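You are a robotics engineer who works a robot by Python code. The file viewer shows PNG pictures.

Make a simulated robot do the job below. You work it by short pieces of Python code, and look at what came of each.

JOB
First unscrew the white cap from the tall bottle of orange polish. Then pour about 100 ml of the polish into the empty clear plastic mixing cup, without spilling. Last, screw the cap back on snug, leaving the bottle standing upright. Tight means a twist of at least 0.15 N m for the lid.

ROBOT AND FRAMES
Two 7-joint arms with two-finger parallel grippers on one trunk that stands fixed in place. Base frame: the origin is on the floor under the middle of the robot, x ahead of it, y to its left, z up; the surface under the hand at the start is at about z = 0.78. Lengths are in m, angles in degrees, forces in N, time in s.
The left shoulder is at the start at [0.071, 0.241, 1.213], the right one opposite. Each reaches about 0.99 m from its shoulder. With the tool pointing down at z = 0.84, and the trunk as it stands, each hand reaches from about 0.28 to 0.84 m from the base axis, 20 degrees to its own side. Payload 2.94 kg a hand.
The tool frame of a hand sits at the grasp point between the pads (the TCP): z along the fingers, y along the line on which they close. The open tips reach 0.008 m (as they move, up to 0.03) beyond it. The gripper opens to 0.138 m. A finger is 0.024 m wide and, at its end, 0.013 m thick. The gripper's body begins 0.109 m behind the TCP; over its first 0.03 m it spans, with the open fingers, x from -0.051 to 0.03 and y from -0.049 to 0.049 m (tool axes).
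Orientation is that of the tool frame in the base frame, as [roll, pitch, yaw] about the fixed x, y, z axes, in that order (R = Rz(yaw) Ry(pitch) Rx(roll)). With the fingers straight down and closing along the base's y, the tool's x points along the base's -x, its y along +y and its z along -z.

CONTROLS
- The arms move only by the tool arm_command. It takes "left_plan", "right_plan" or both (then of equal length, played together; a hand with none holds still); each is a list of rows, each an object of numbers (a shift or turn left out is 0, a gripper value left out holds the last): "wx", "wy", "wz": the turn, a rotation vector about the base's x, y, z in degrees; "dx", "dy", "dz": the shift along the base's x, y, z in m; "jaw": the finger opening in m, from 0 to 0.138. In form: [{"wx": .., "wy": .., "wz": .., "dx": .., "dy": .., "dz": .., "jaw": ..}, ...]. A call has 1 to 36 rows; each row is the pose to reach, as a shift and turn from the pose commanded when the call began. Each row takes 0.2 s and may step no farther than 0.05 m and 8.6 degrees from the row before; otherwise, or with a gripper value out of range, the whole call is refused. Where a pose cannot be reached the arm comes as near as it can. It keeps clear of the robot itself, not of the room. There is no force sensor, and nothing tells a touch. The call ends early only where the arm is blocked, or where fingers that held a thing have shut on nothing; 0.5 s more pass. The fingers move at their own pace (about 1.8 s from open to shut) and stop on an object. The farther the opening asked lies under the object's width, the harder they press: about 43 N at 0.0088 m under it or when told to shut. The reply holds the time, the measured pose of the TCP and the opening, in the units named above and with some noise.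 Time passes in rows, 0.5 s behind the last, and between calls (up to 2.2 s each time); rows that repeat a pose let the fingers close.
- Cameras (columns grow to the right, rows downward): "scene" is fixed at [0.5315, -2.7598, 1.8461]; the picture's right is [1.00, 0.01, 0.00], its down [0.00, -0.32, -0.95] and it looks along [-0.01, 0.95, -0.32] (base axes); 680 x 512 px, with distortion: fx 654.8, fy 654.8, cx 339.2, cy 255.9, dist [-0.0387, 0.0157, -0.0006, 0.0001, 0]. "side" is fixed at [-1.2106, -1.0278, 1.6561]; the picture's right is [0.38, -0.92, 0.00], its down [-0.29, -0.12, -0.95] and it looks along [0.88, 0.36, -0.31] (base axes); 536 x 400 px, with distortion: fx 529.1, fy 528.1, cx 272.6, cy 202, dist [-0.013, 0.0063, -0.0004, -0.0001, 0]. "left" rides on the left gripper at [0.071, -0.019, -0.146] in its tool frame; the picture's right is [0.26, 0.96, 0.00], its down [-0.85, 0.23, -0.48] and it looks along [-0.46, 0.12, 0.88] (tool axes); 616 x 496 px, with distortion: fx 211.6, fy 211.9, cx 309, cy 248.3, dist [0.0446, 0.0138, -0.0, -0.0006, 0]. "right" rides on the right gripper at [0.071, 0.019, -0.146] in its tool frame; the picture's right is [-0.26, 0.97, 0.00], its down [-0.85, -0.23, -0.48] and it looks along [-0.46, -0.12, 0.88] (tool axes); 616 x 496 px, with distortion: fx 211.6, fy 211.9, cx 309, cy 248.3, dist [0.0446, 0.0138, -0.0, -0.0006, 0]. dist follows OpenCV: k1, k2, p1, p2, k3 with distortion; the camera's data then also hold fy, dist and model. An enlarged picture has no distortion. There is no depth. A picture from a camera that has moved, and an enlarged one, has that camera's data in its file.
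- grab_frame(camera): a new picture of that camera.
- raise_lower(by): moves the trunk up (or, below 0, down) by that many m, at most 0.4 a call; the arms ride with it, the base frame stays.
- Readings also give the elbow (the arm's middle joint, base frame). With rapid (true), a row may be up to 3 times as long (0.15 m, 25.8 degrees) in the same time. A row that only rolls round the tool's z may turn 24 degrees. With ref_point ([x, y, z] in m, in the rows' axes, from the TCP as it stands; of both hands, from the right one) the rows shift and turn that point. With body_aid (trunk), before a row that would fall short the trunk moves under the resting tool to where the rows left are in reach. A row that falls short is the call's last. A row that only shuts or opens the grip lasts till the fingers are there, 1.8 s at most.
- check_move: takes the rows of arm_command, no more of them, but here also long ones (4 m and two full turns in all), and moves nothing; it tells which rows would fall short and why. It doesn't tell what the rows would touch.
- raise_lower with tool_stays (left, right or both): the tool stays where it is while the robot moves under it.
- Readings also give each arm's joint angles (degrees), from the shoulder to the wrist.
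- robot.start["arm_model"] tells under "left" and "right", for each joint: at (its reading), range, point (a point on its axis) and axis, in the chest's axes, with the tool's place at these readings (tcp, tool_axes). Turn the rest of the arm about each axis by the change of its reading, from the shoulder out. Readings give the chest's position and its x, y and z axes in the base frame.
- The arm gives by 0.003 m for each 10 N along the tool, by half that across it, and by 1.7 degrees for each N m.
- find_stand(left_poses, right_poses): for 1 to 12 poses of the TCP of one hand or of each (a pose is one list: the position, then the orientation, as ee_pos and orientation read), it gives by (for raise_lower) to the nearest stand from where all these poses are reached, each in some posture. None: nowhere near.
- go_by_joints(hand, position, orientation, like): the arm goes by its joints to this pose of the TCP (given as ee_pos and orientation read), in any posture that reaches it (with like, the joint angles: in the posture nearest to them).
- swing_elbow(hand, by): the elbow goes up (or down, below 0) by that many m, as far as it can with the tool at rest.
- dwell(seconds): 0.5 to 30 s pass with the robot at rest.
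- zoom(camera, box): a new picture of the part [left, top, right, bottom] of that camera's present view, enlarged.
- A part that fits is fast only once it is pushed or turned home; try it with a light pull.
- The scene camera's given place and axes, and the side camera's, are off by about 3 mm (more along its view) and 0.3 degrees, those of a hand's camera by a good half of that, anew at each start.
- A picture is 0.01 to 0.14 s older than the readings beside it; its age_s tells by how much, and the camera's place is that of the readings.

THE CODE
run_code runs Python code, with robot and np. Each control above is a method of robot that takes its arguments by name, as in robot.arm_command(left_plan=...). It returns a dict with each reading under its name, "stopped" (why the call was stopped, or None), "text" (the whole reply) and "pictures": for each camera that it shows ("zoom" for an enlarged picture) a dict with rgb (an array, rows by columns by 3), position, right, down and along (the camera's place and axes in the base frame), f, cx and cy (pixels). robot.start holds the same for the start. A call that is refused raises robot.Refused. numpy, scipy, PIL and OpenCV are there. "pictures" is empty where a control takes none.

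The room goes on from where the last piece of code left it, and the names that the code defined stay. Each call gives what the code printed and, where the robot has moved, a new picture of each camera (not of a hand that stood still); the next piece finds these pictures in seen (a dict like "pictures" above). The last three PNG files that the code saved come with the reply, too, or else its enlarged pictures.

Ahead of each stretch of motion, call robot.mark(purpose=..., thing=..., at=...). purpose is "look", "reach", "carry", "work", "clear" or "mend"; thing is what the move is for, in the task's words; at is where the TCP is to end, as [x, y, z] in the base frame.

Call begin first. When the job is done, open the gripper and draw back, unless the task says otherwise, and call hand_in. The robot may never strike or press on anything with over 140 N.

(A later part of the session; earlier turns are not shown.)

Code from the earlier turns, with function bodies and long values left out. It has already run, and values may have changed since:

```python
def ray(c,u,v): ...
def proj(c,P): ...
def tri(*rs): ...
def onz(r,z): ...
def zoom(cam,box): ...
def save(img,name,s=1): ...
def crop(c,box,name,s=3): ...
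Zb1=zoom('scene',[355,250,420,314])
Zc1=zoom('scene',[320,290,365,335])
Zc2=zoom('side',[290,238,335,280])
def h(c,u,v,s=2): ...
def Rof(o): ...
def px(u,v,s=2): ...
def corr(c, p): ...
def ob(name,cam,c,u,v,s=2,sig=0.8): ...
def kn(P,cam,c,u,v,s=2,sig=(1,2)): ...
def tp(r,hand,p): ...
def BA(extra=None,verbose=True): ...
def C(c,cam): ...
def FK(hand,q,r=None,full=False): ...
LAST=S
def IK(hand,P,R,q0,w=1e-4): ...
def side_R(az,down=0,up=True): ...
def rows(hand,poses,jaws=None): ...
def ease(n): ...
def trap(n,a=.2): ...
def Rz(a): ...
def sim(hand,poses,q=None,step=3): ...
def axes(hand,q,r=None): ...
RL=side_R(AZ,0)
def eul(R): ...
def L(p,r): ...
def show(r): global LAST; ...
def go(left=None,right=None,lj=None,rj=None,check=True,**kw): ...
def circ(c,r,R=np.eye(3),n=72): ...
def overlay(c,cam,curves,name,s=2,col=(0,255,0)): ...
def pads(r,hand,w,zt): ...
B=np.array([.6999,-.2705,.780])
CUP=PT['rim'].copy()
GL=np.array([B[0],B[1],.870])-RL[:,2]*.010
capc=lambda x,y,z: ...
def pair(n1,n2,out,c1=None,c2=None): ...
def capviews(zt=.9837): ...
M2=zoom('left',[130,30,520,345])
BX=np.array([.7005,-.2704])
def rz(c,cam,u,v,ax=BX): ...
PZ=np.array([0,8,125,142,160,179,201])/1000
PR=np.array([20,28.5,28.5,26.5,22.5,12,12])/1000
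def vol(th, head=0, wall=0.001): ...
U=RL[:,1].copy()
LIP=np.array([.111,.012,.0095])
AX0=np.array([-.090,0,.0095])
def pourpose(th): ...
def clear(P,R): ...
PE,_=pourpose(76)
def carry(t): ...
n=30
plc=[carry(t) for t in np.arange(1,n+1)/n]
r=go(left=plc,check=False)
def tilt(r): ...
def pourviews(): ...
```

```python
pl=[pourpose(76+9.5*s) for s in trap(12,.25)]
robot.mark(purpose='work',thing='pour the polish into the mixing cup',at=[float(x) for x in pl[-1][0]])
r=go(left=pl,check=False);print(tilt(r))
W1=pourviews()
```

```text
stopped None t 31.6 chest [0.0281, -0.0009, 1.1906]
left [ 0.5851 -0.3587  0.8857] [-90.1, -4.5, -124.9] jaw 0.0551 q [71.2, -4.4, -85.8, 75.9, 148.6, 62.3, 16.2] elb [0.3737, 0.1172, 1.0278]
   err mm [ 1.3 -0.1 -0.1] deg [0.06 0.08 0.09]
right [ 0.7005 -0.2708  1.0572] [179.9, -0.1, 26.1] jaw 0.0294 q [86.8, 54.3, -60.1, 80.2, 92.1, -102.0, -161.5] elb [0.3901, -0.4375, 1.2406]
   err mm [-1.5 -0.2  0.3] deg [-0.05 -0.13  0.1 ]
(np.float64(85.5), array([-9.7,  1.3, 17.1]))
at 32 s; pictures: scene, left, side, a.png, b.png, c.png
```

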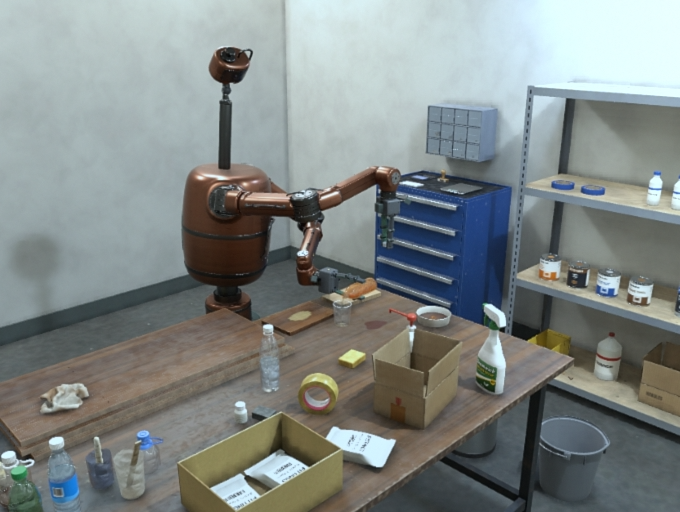

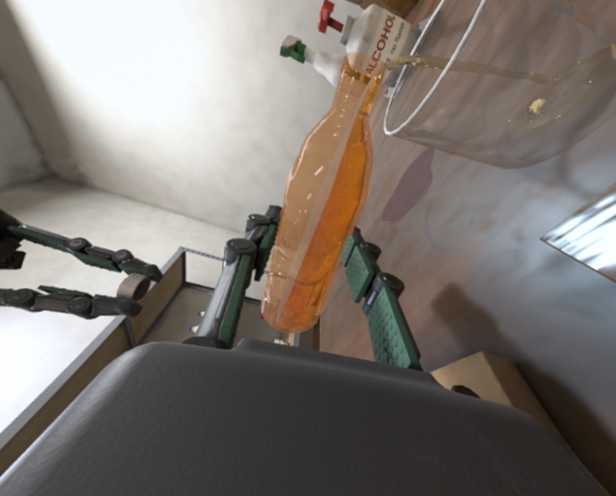

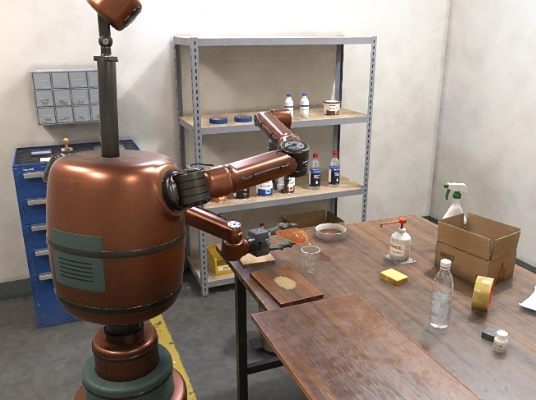

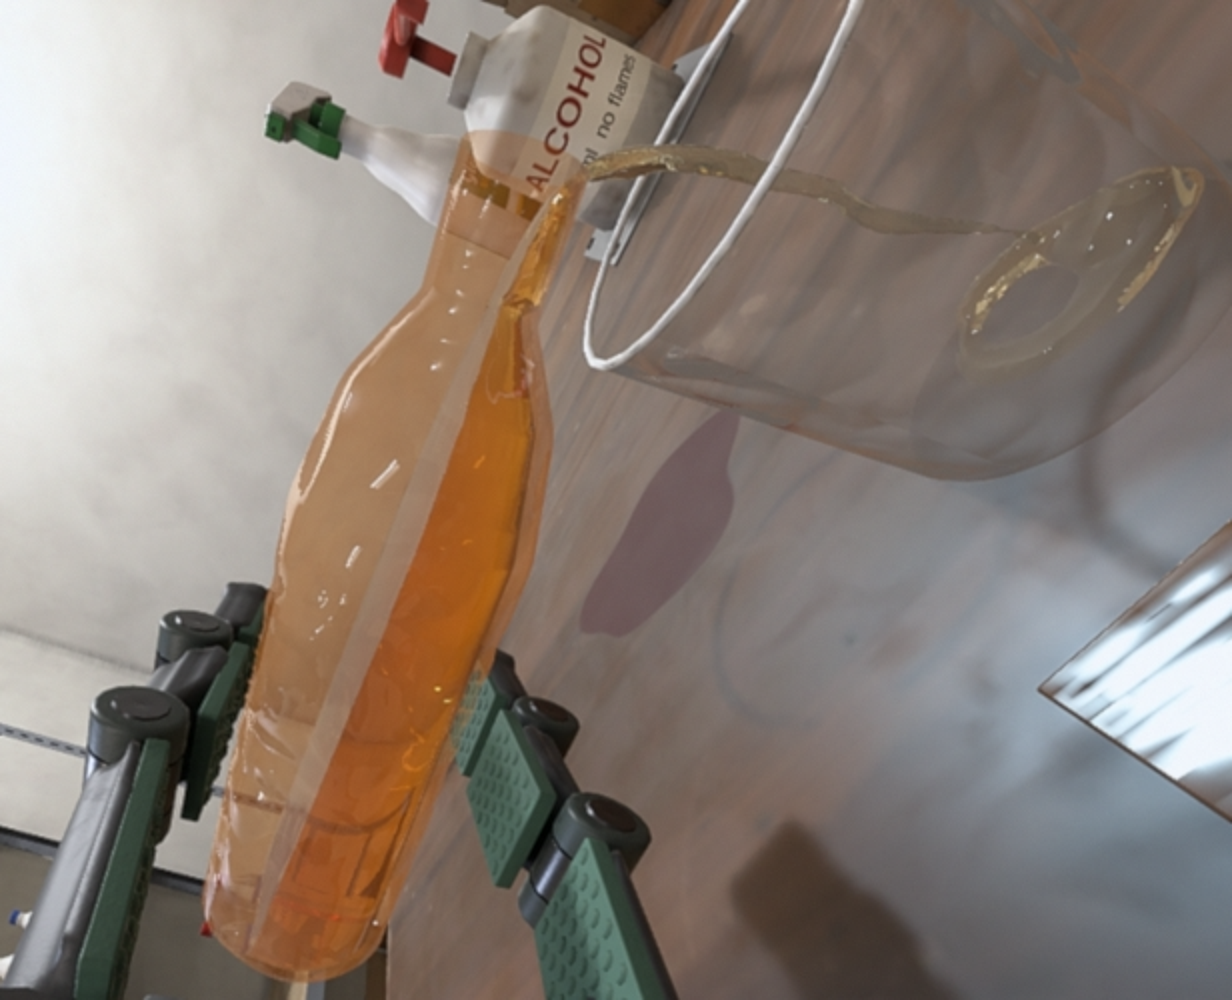

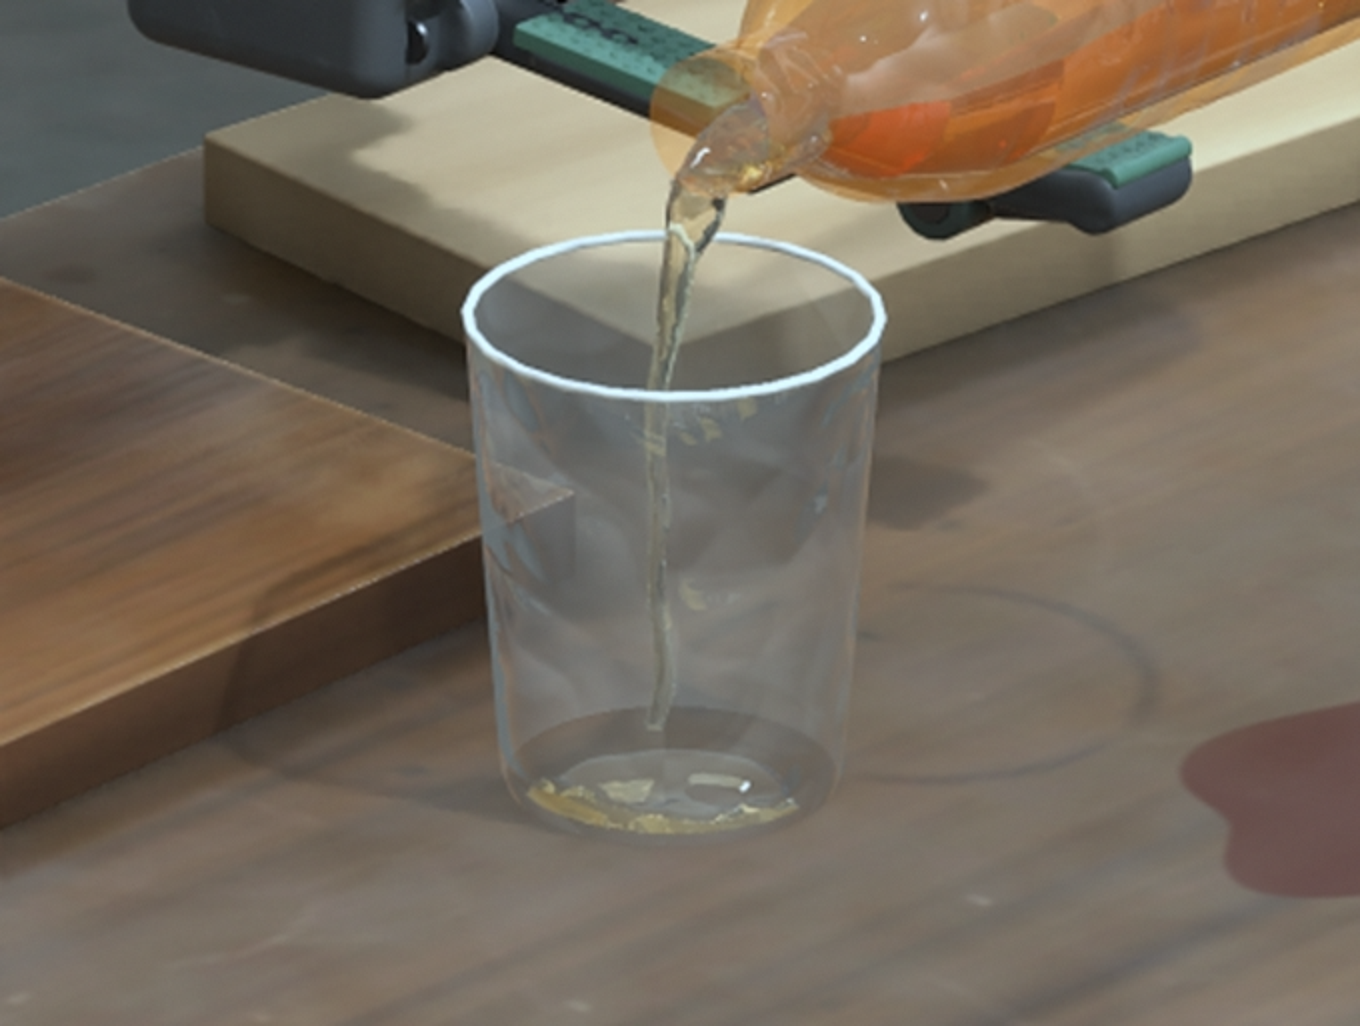

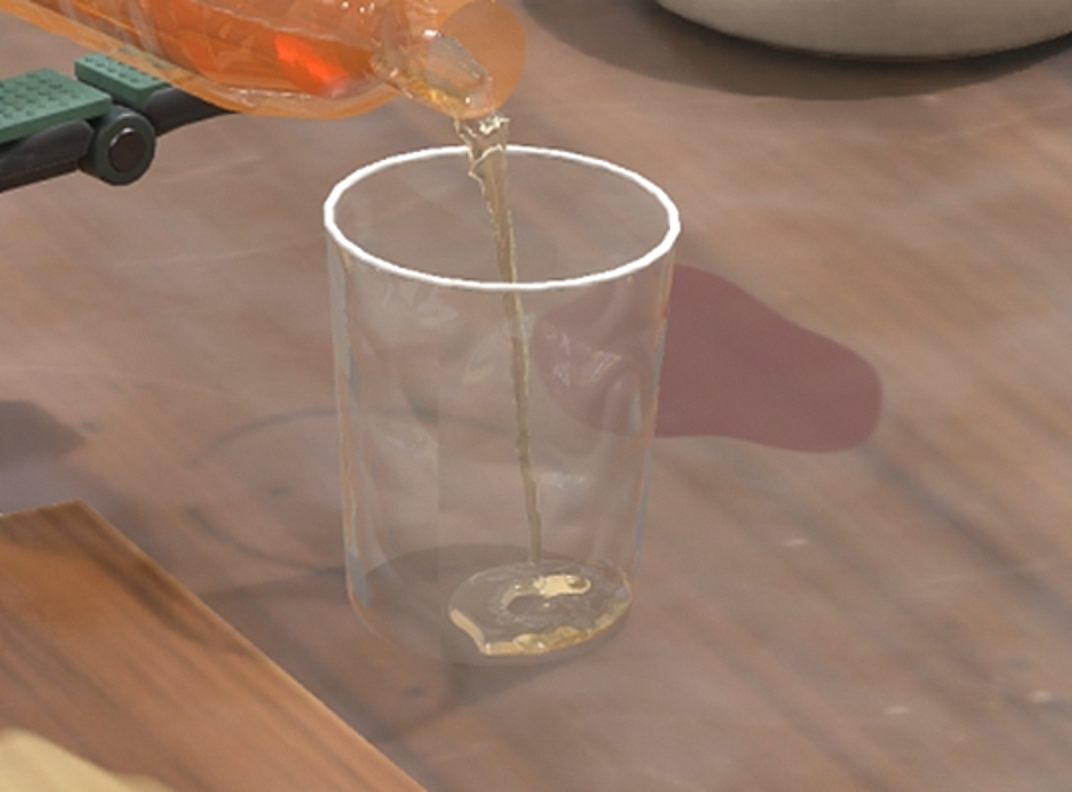

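```python
pl=[pourpose(85.5+1.8*s) for s in np.arange(1,15)/14]
r=go(left=pl,check=False);print(tilt(r))
def cupr(hh): return .0284+.0755*hh
def cupvol(hh,wall=.0008,bot=.0015):
    z=np.linspace(bot,hh,200);return (np.pi*(cupr(z)-wall)**2).mean()*(hh-bot)*1e6
def level(c,cam,u,v,front=True):
    # height over the bench at which this pixel meets the cup's wall
    o,d=h(C(c,cam),u,v);t0=((CUP[:2]-o[:2])@d[:2])/(d[:2]@d[:2])
    ts=t0+np.linspace(-.06,0,1201) if front else t0+np.linspace(0,.06,1201)
    p=o+ts[:,None]*d;e=np.abs(np.linalg.norm(p[:,:2]-CUP[:2],axis=1)-(cupr(p[:,2]-.7803)-.0008))
    hh=p[e.argmin(),2]-.7803
    return round(hh*1000,1),round(cupvol(hh),1)
W2=pourviews()
```

```text
stopped None t 37.1 chest [0.0281, -0.001, 1.1906]
left [ 0.5835 -0.3601  0.8878] [-90.0, -2.5, -124.9] jaw 0.0551 q [71.8, -4.4, -86.1, 76.1, 148.9, 62.6, 14.5] elb [0.3773, 0.1139, 1.0284]
   err mm [-0.2 -1.3 -0.2] deg [ 0.16 -0.11  0.1 ]
right [ 0.7005 -0.2709  1.0572] [179.9, -0.1, 26.1] jaw 0.0294 q [86.8, 54.3, -60.1, 80.2, 92.1, -102.0, -161.5] elb [0.3901, -0.4375, 1.2406]
   err mm [-1.5 -0.3  0.3] deg [-0.05 -0.13  0.1 ]
(np.float64(87.5), array([-7.8,  0.8, 15.3]))
at 37 s; pictures: scene, side, a.png, b.png, c.png
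```

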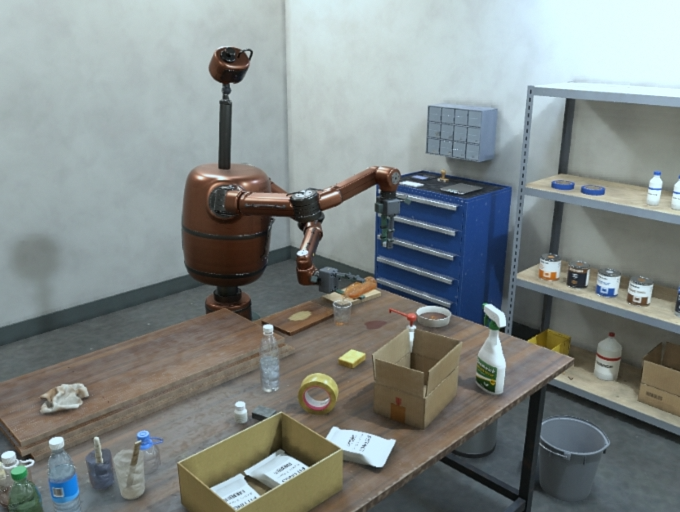

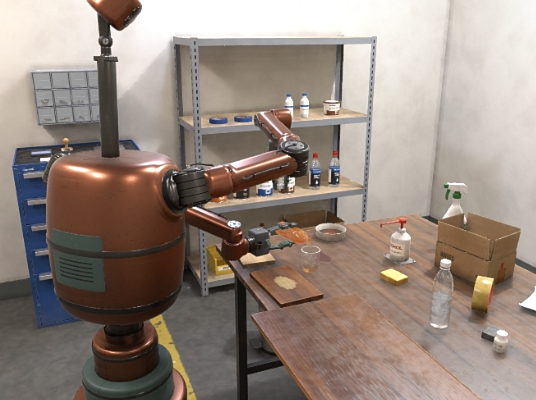

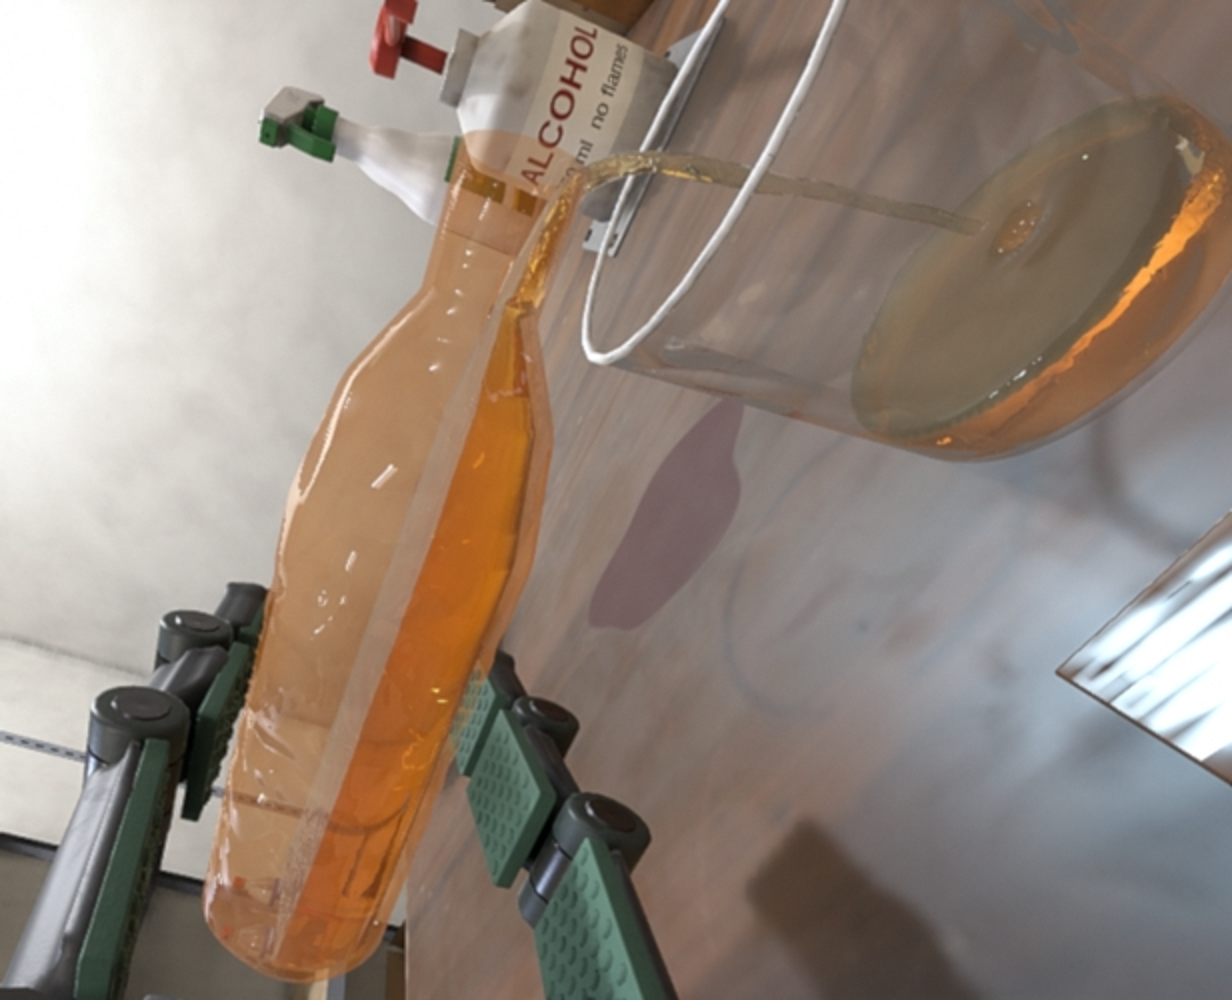

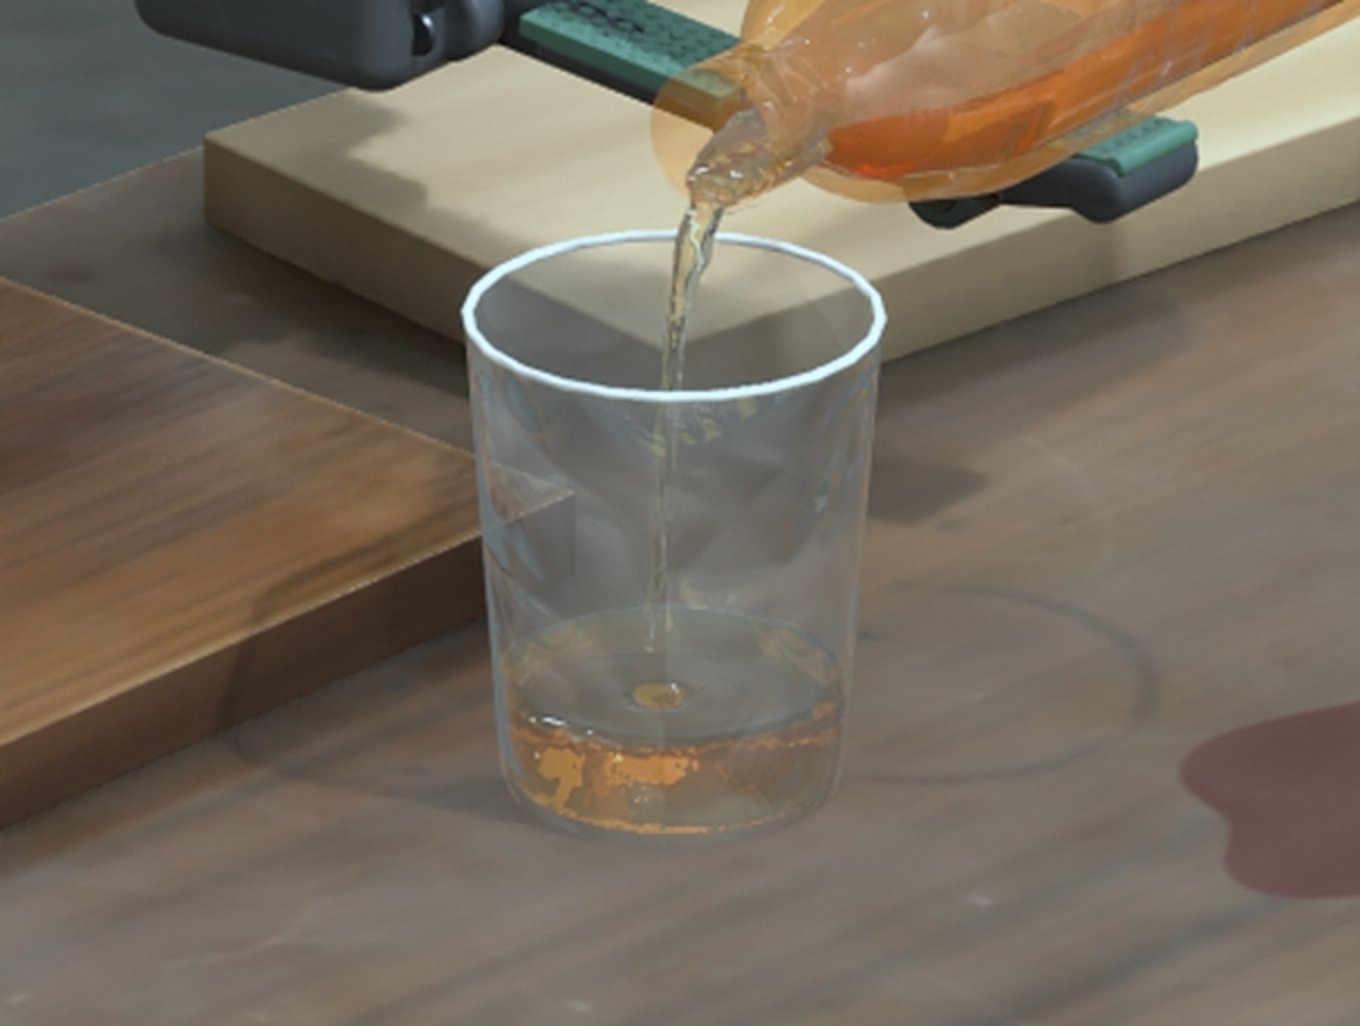

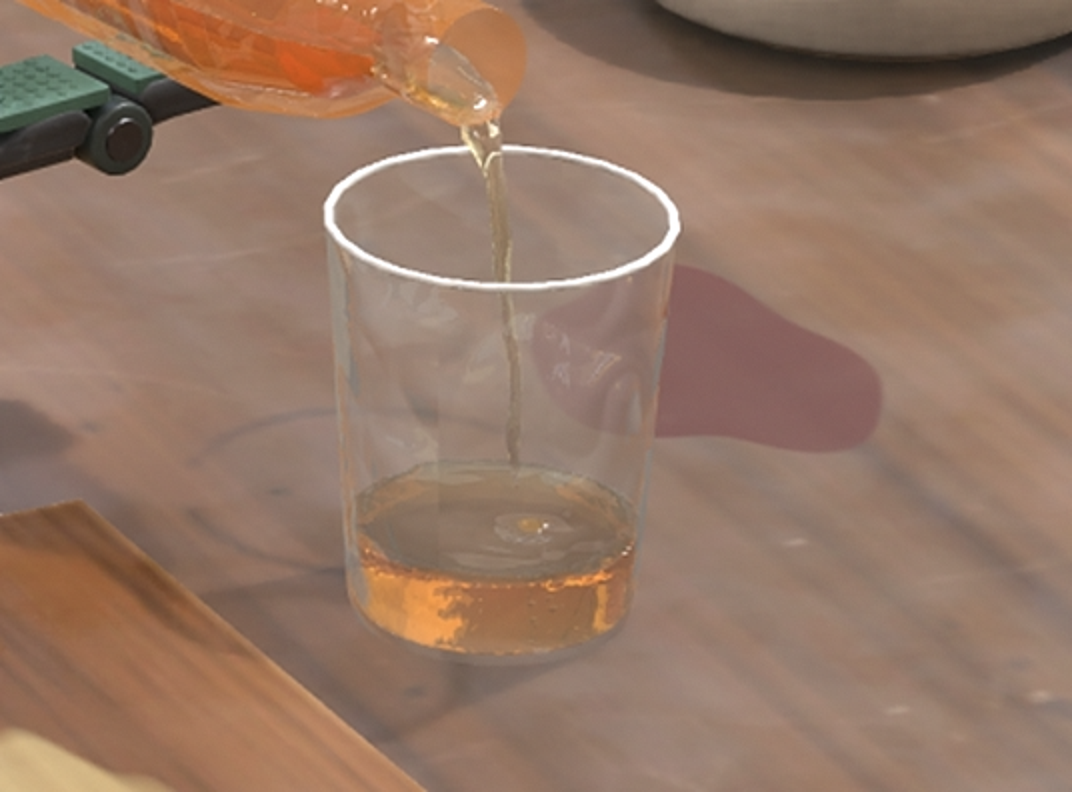

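```python
def cupvol(hh,wall=.0014,bot=.0018):
    z=np.linspace(bot,hh,200);return (np.pi*(cupr(z)-wall)**2).mean()*(hh-bot)*1e6
print(level(W2[1],'scene',675,604,False),level(W2[1],'scene',672,748),level(W2[2],'side',497,460,False),level(W2[2],'side',494,583),'bottom',level(W2[1],'scene',672,834),level(W2[2],'side',492,655))
print([(hh,round(cupvol(hh/1000))) for hh in (30,35,38,40,41,42,44)])
pl=[pourpose(87.3+1.7*s) for s in np.arange(1,21)/20]
r=go(left=pl,check=False);print(tilt(r))
W3=pourviews()
```

```text
(np.float64(18.8), np.float64(41.2)) (np.float64(18.7), np.float64(41.1)) (np.float64(18.5), np.float64(40.4)) (np.float64(18.7), np.float64(41.0)) bottom (np.float64(2.5), np.float64(1.5)) (np.float64(2.4), np.float64(1.4))
[(30, 70), (35, 84), (38, 92), (40, 98), (41, 101), (42, 104), (44, 110)]
stopped None t 43.5 chest [0.028, -0.0009, 1.1906]
left [ 0.5834 -0.3592  0.891 ] [-89.9, -1.3, -124.8] jaw 0.0551 q [72.2, -4.3, -86.1, 76.4, 149.4, 62.9, 13.2] elb [0.3793, 0.1142, 1.0332]
   err mm [-0.2 -0.2  0.1] deg [-0.3   0.09  0.2 ]
right [ 0.7005 -0.2708  1.0572] [179.9, -0.2, 26.1] jaw 0.0294 q [86.8, 54.3, -60.1, 80.2, 92.1, -102.0, -161.5] elb [0.3901, -0.4375, 1.2406]
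   err mm [-1.5 -0.2  0.3] deg [-0.   -0.22  0.1 ]
(np.float64(88.7), array([-8.7,  0.4, 16.2]))
at 44 s; pictures: scene, side, a.png, b.png, c.png
```

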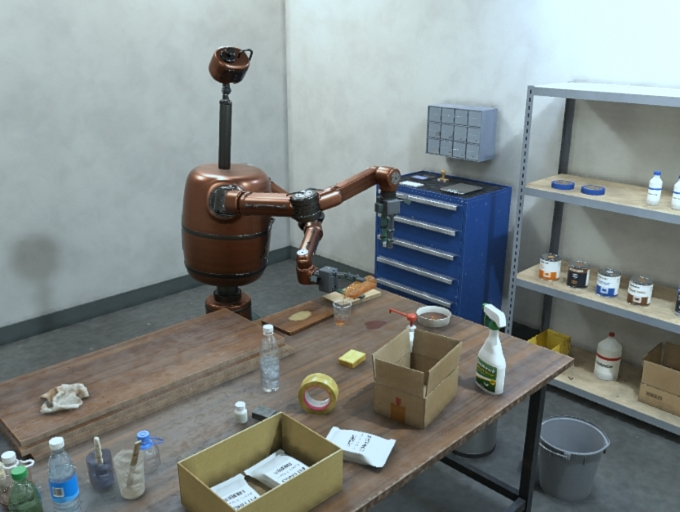

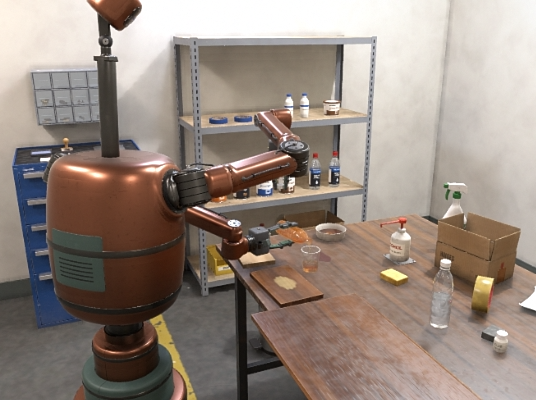

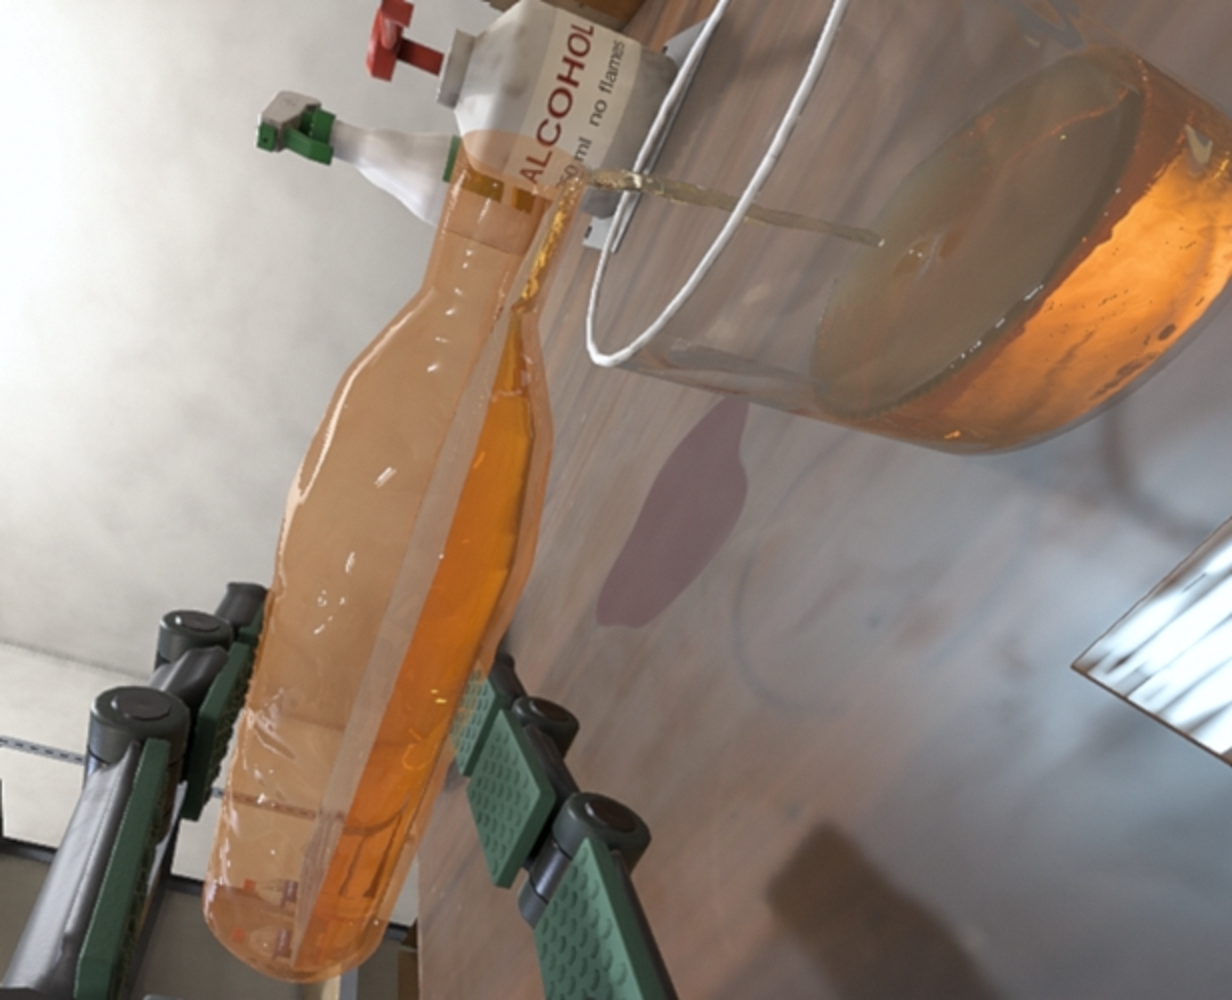

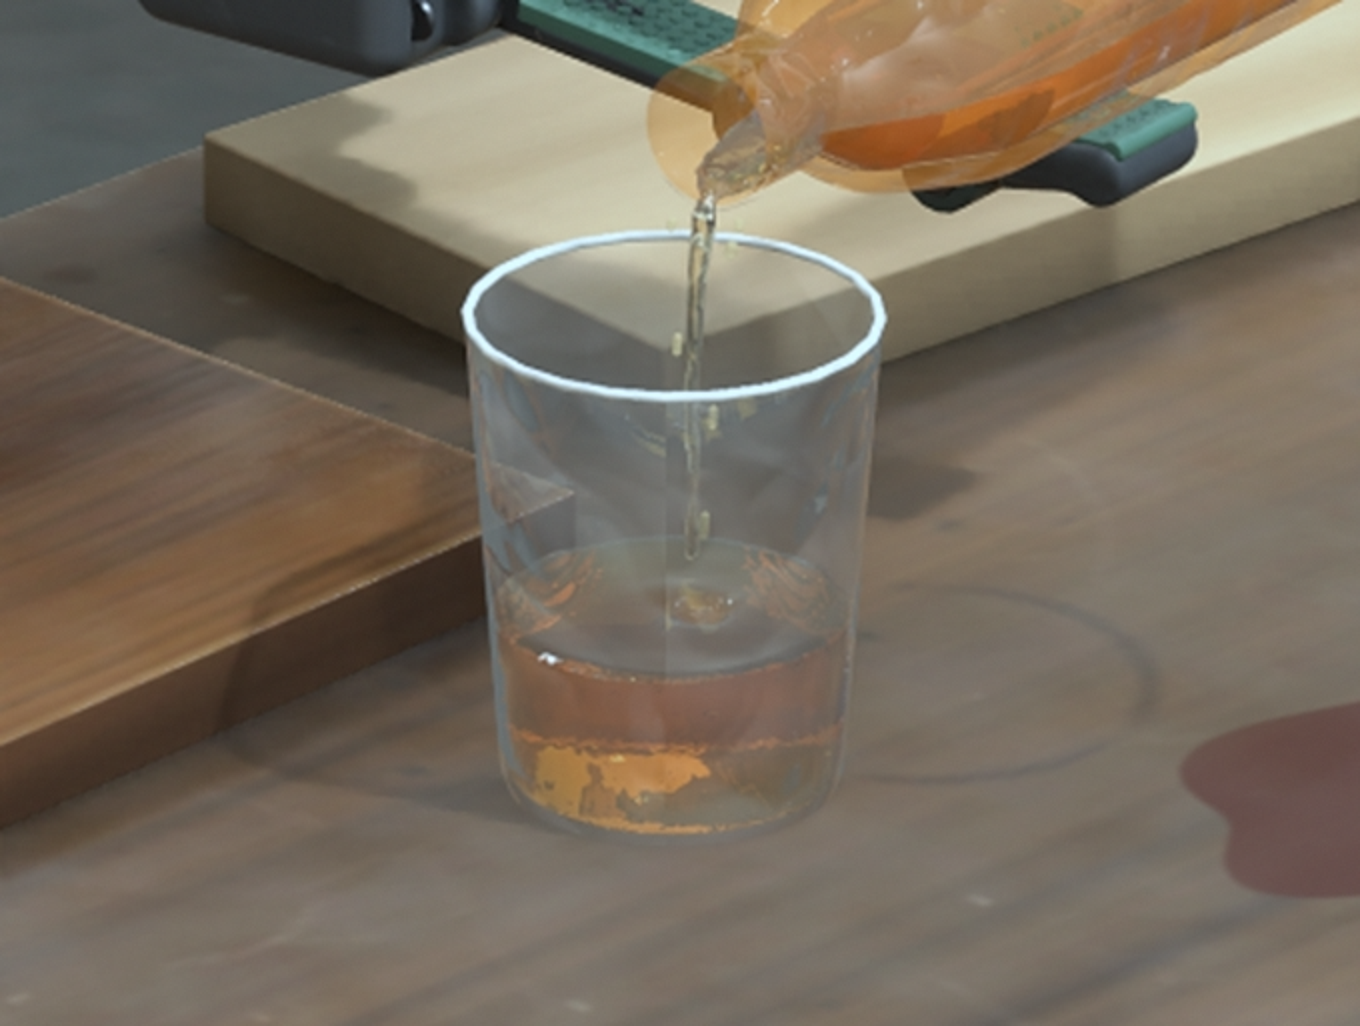

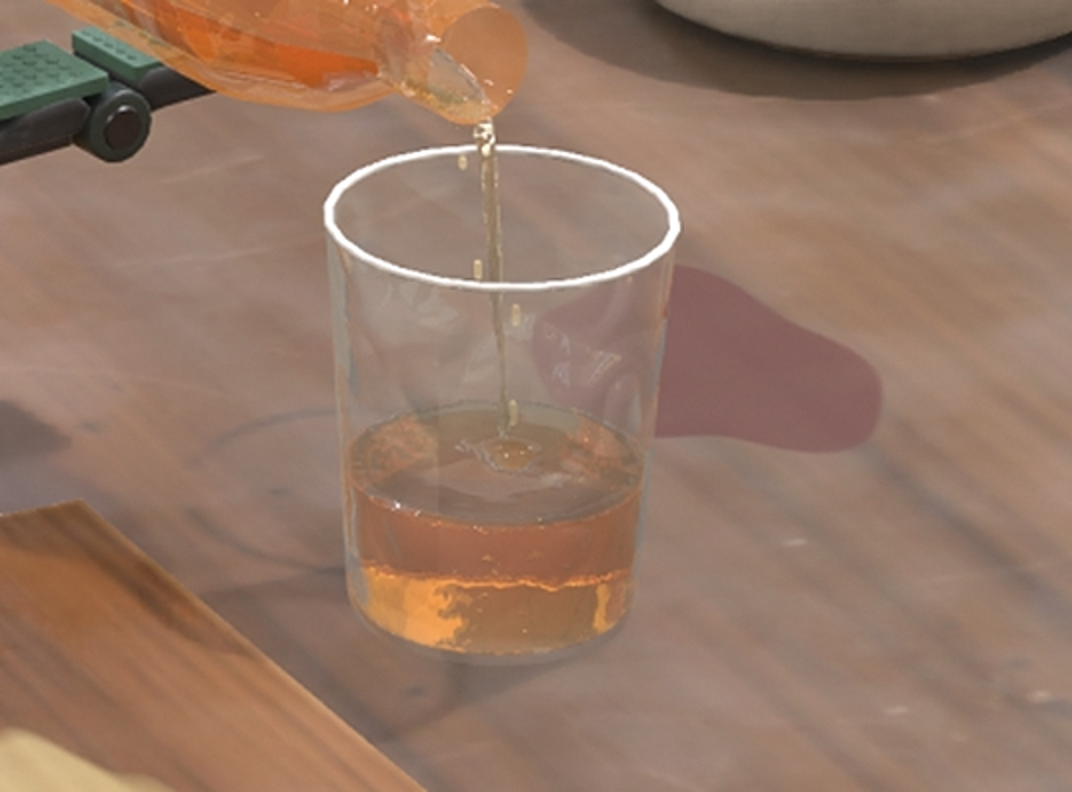

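```python
print(level(W3[1],'scene',675,535,False),level(W3[1],'scene',672,680),level(W3[2],'side',497,401,False),level(W3[2],'side',494,527))
pl=[pourpose(89.0+.6*s) for s in np.arange(1,9)/8]
r=go(left=pl,check=False);print(tilt(r))
W4=pourviews()
```

```text
(np.float64(31.2), np.float64(73.7)) (np.float64(31.6), np.float64(74.7)) (np.float64(31.2), np.float64(73.6)) (np.float64(31.3), np.float64(74.1))
stopped None t 47.4 chest [0.028, -0.0009, 1.1906]
left [ 0.5834 -0.3597  0.8911] [-89.9, -0.7, -125.0] jaw 0.0551 q [72.4, -4.3, -86.2, 76.4, 149.5, 62.9, 12.7] elb [0.379, 0.1128, 1.0348]
   err mm [-0.1 -0.6 -0.8] deg [-0.3   0.09  0.  ]
right [ 0.7005 -0.2708  1.0572] [179.9, -0.2, 26.1] jaw 0.0294 q [86.8, 54.3, -60.1, 80.2, 92.1, -102.0, -161.5] elb [0.3901, -0.4375, 1.2406]
   err mm [-1.5 -0.2  0.3] deg [-0.   -0.22  0.1 ]
(np.float64(89.3), array([-8.4,  0.3, 15.2]))
at 47 s; pictures: scene, side, a.png, b.png, c.png
```

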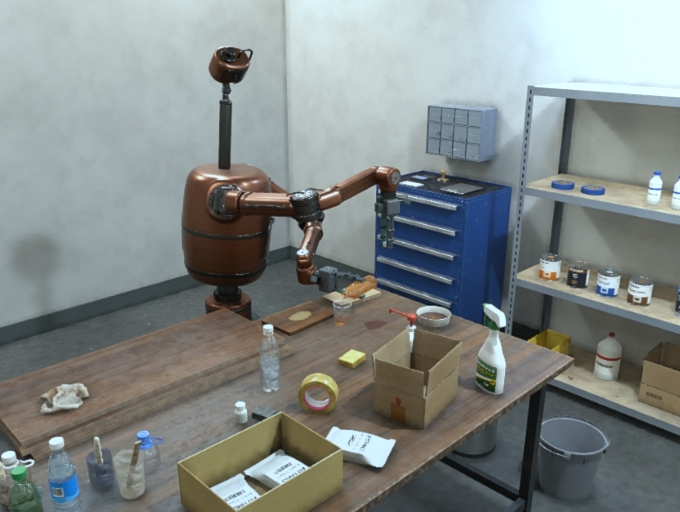

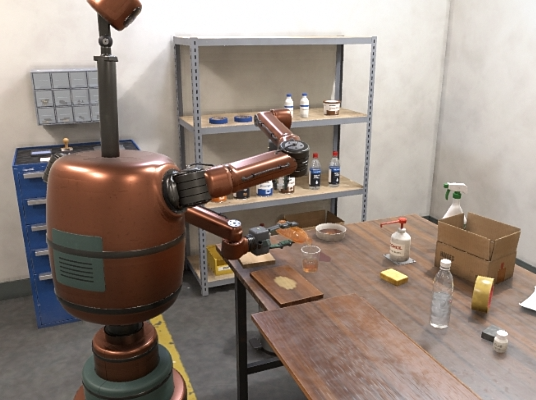

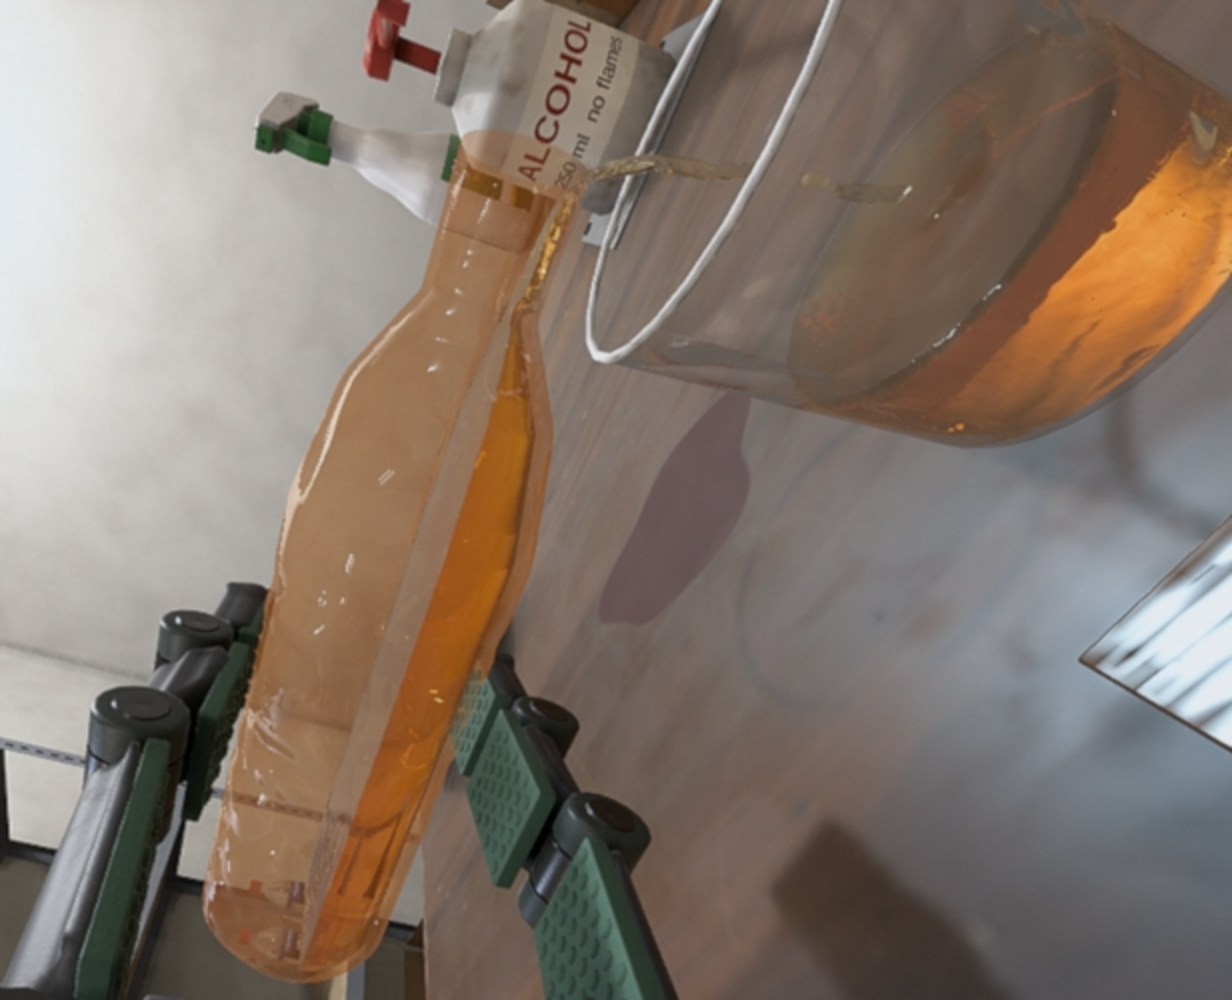

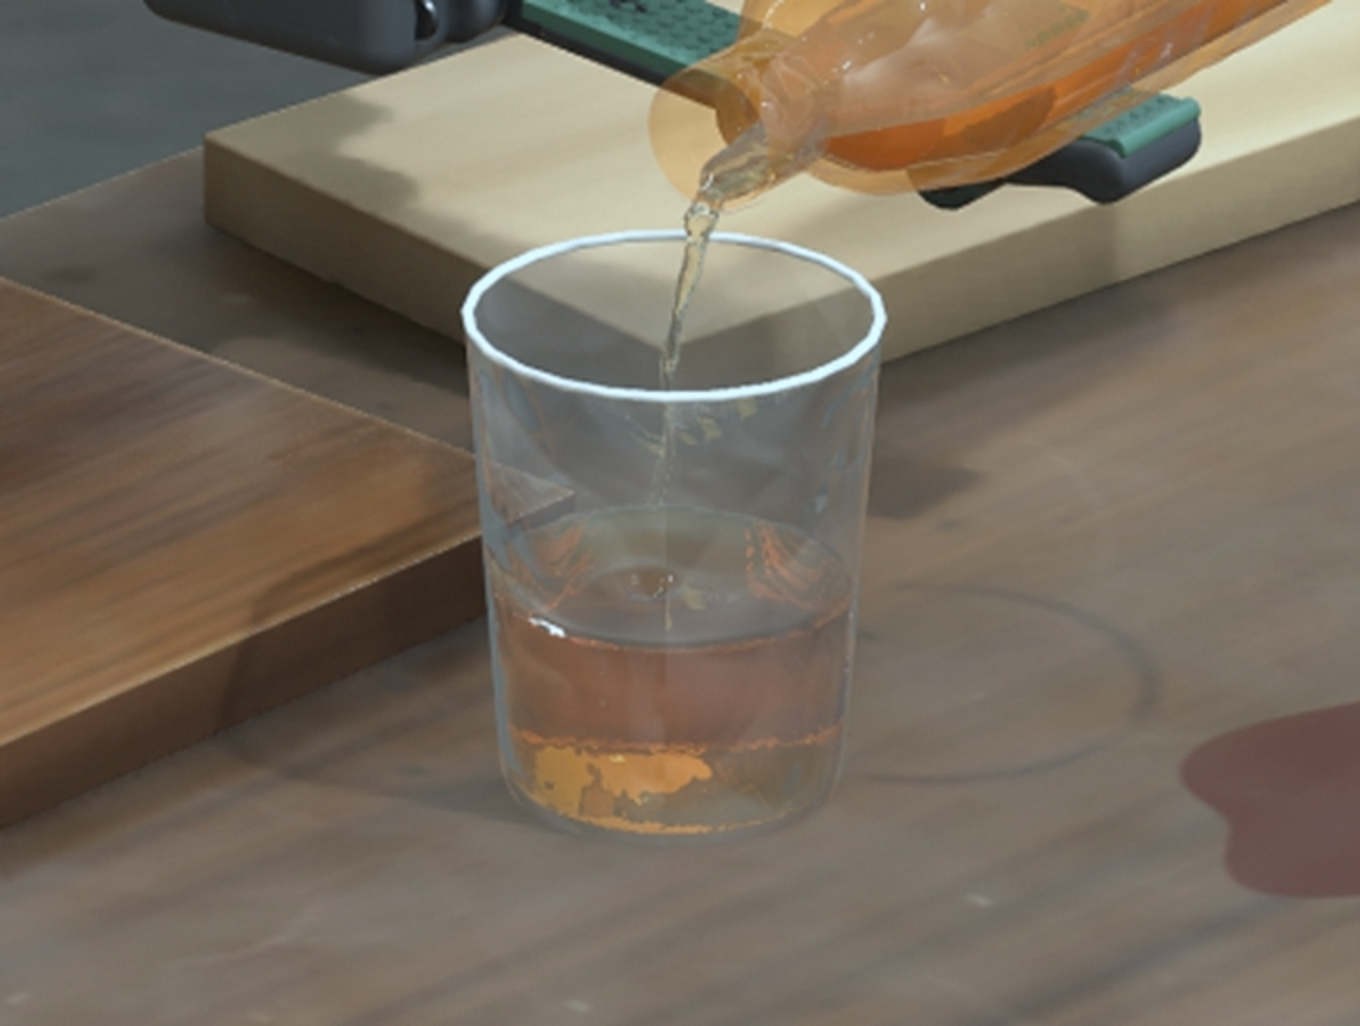

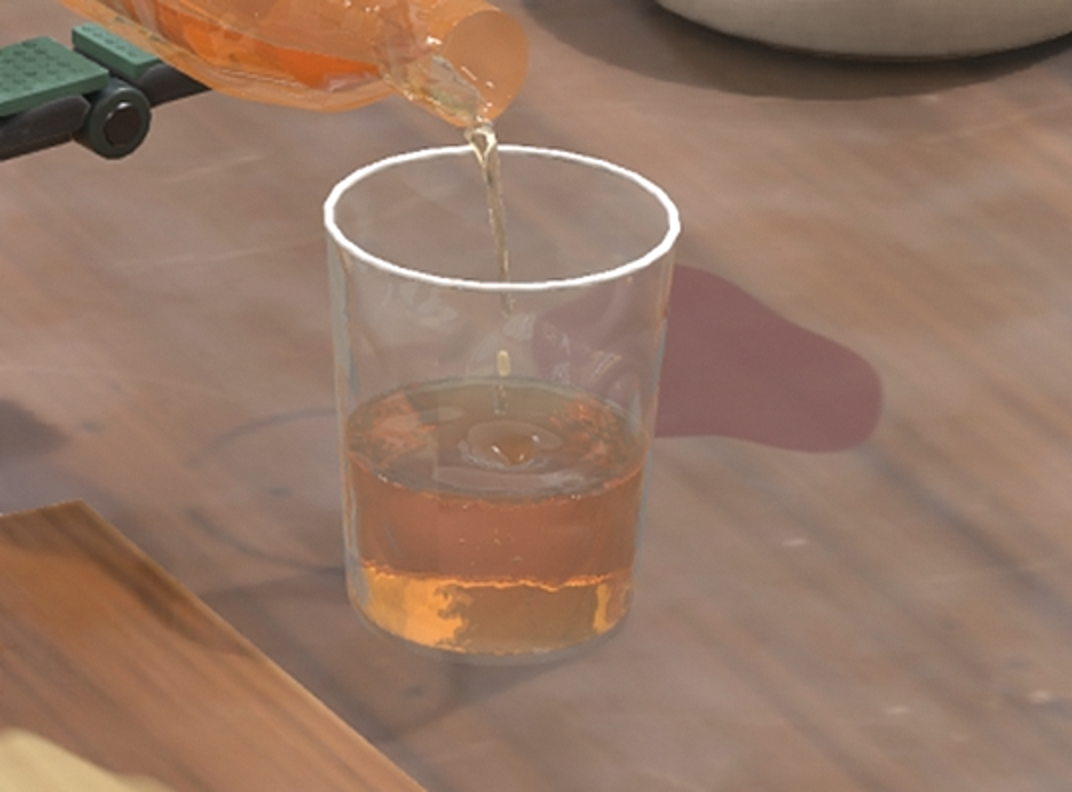

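```python
pl=[pourpose(89.6+.2*s) for s in np.arange(1,5)/4]+[pourpose(89.8-(89.8-72)*s) for s in ease(9)]
r=go(left=pl,check=False);print(tilt(r))
print(level(W4[1],'scene',675,505,False),level(W4[1],'scene',672,651),level(W4[2],'side',497,377,False),level(W4[2],'side',494,503))
W5=pourviews()
```

```text
stopped None t 52.7 chest [0.028, -0.0009, 1.1907]
left [ 0.5837 -0.361   0.8773] [-90.2, -17.9, -124.8] jaw 0.0551 q [66.7, -5.1, -82.5, 74.9, 144.8, 59.6, 26.4] elb [0.3656, 0.1219, 1.0033]
   err mm [ 1.2 -0.5  1.5] deg [0.19 0.1  0.14]
right [ 0.7004 -0.2708  1.0572] [179.9, -0.1, 26.1] jaw 0.0294 q [86.8, 54.3, -60.1, 80.2, 92.1, -102.0, -161.5] elb [0.3901, -0.4375, 1.2406]
   err mm [-1.6 -0.2  0.3] deg [-0.05 -0.13  0.1 ]
(np.float64(72.1), array([-9.3,  1.6, 34.7]))
(np.float64(36.6), np.float64(88.4)) (np.float64(37.0), np.float64(89.7)) (np.float64(36.3), np.float64(87.7)) (np.float64(36.7), np.float64(88.8))
at 53 s; pictures: scene, left, side, a.png, b.png, c.png
```

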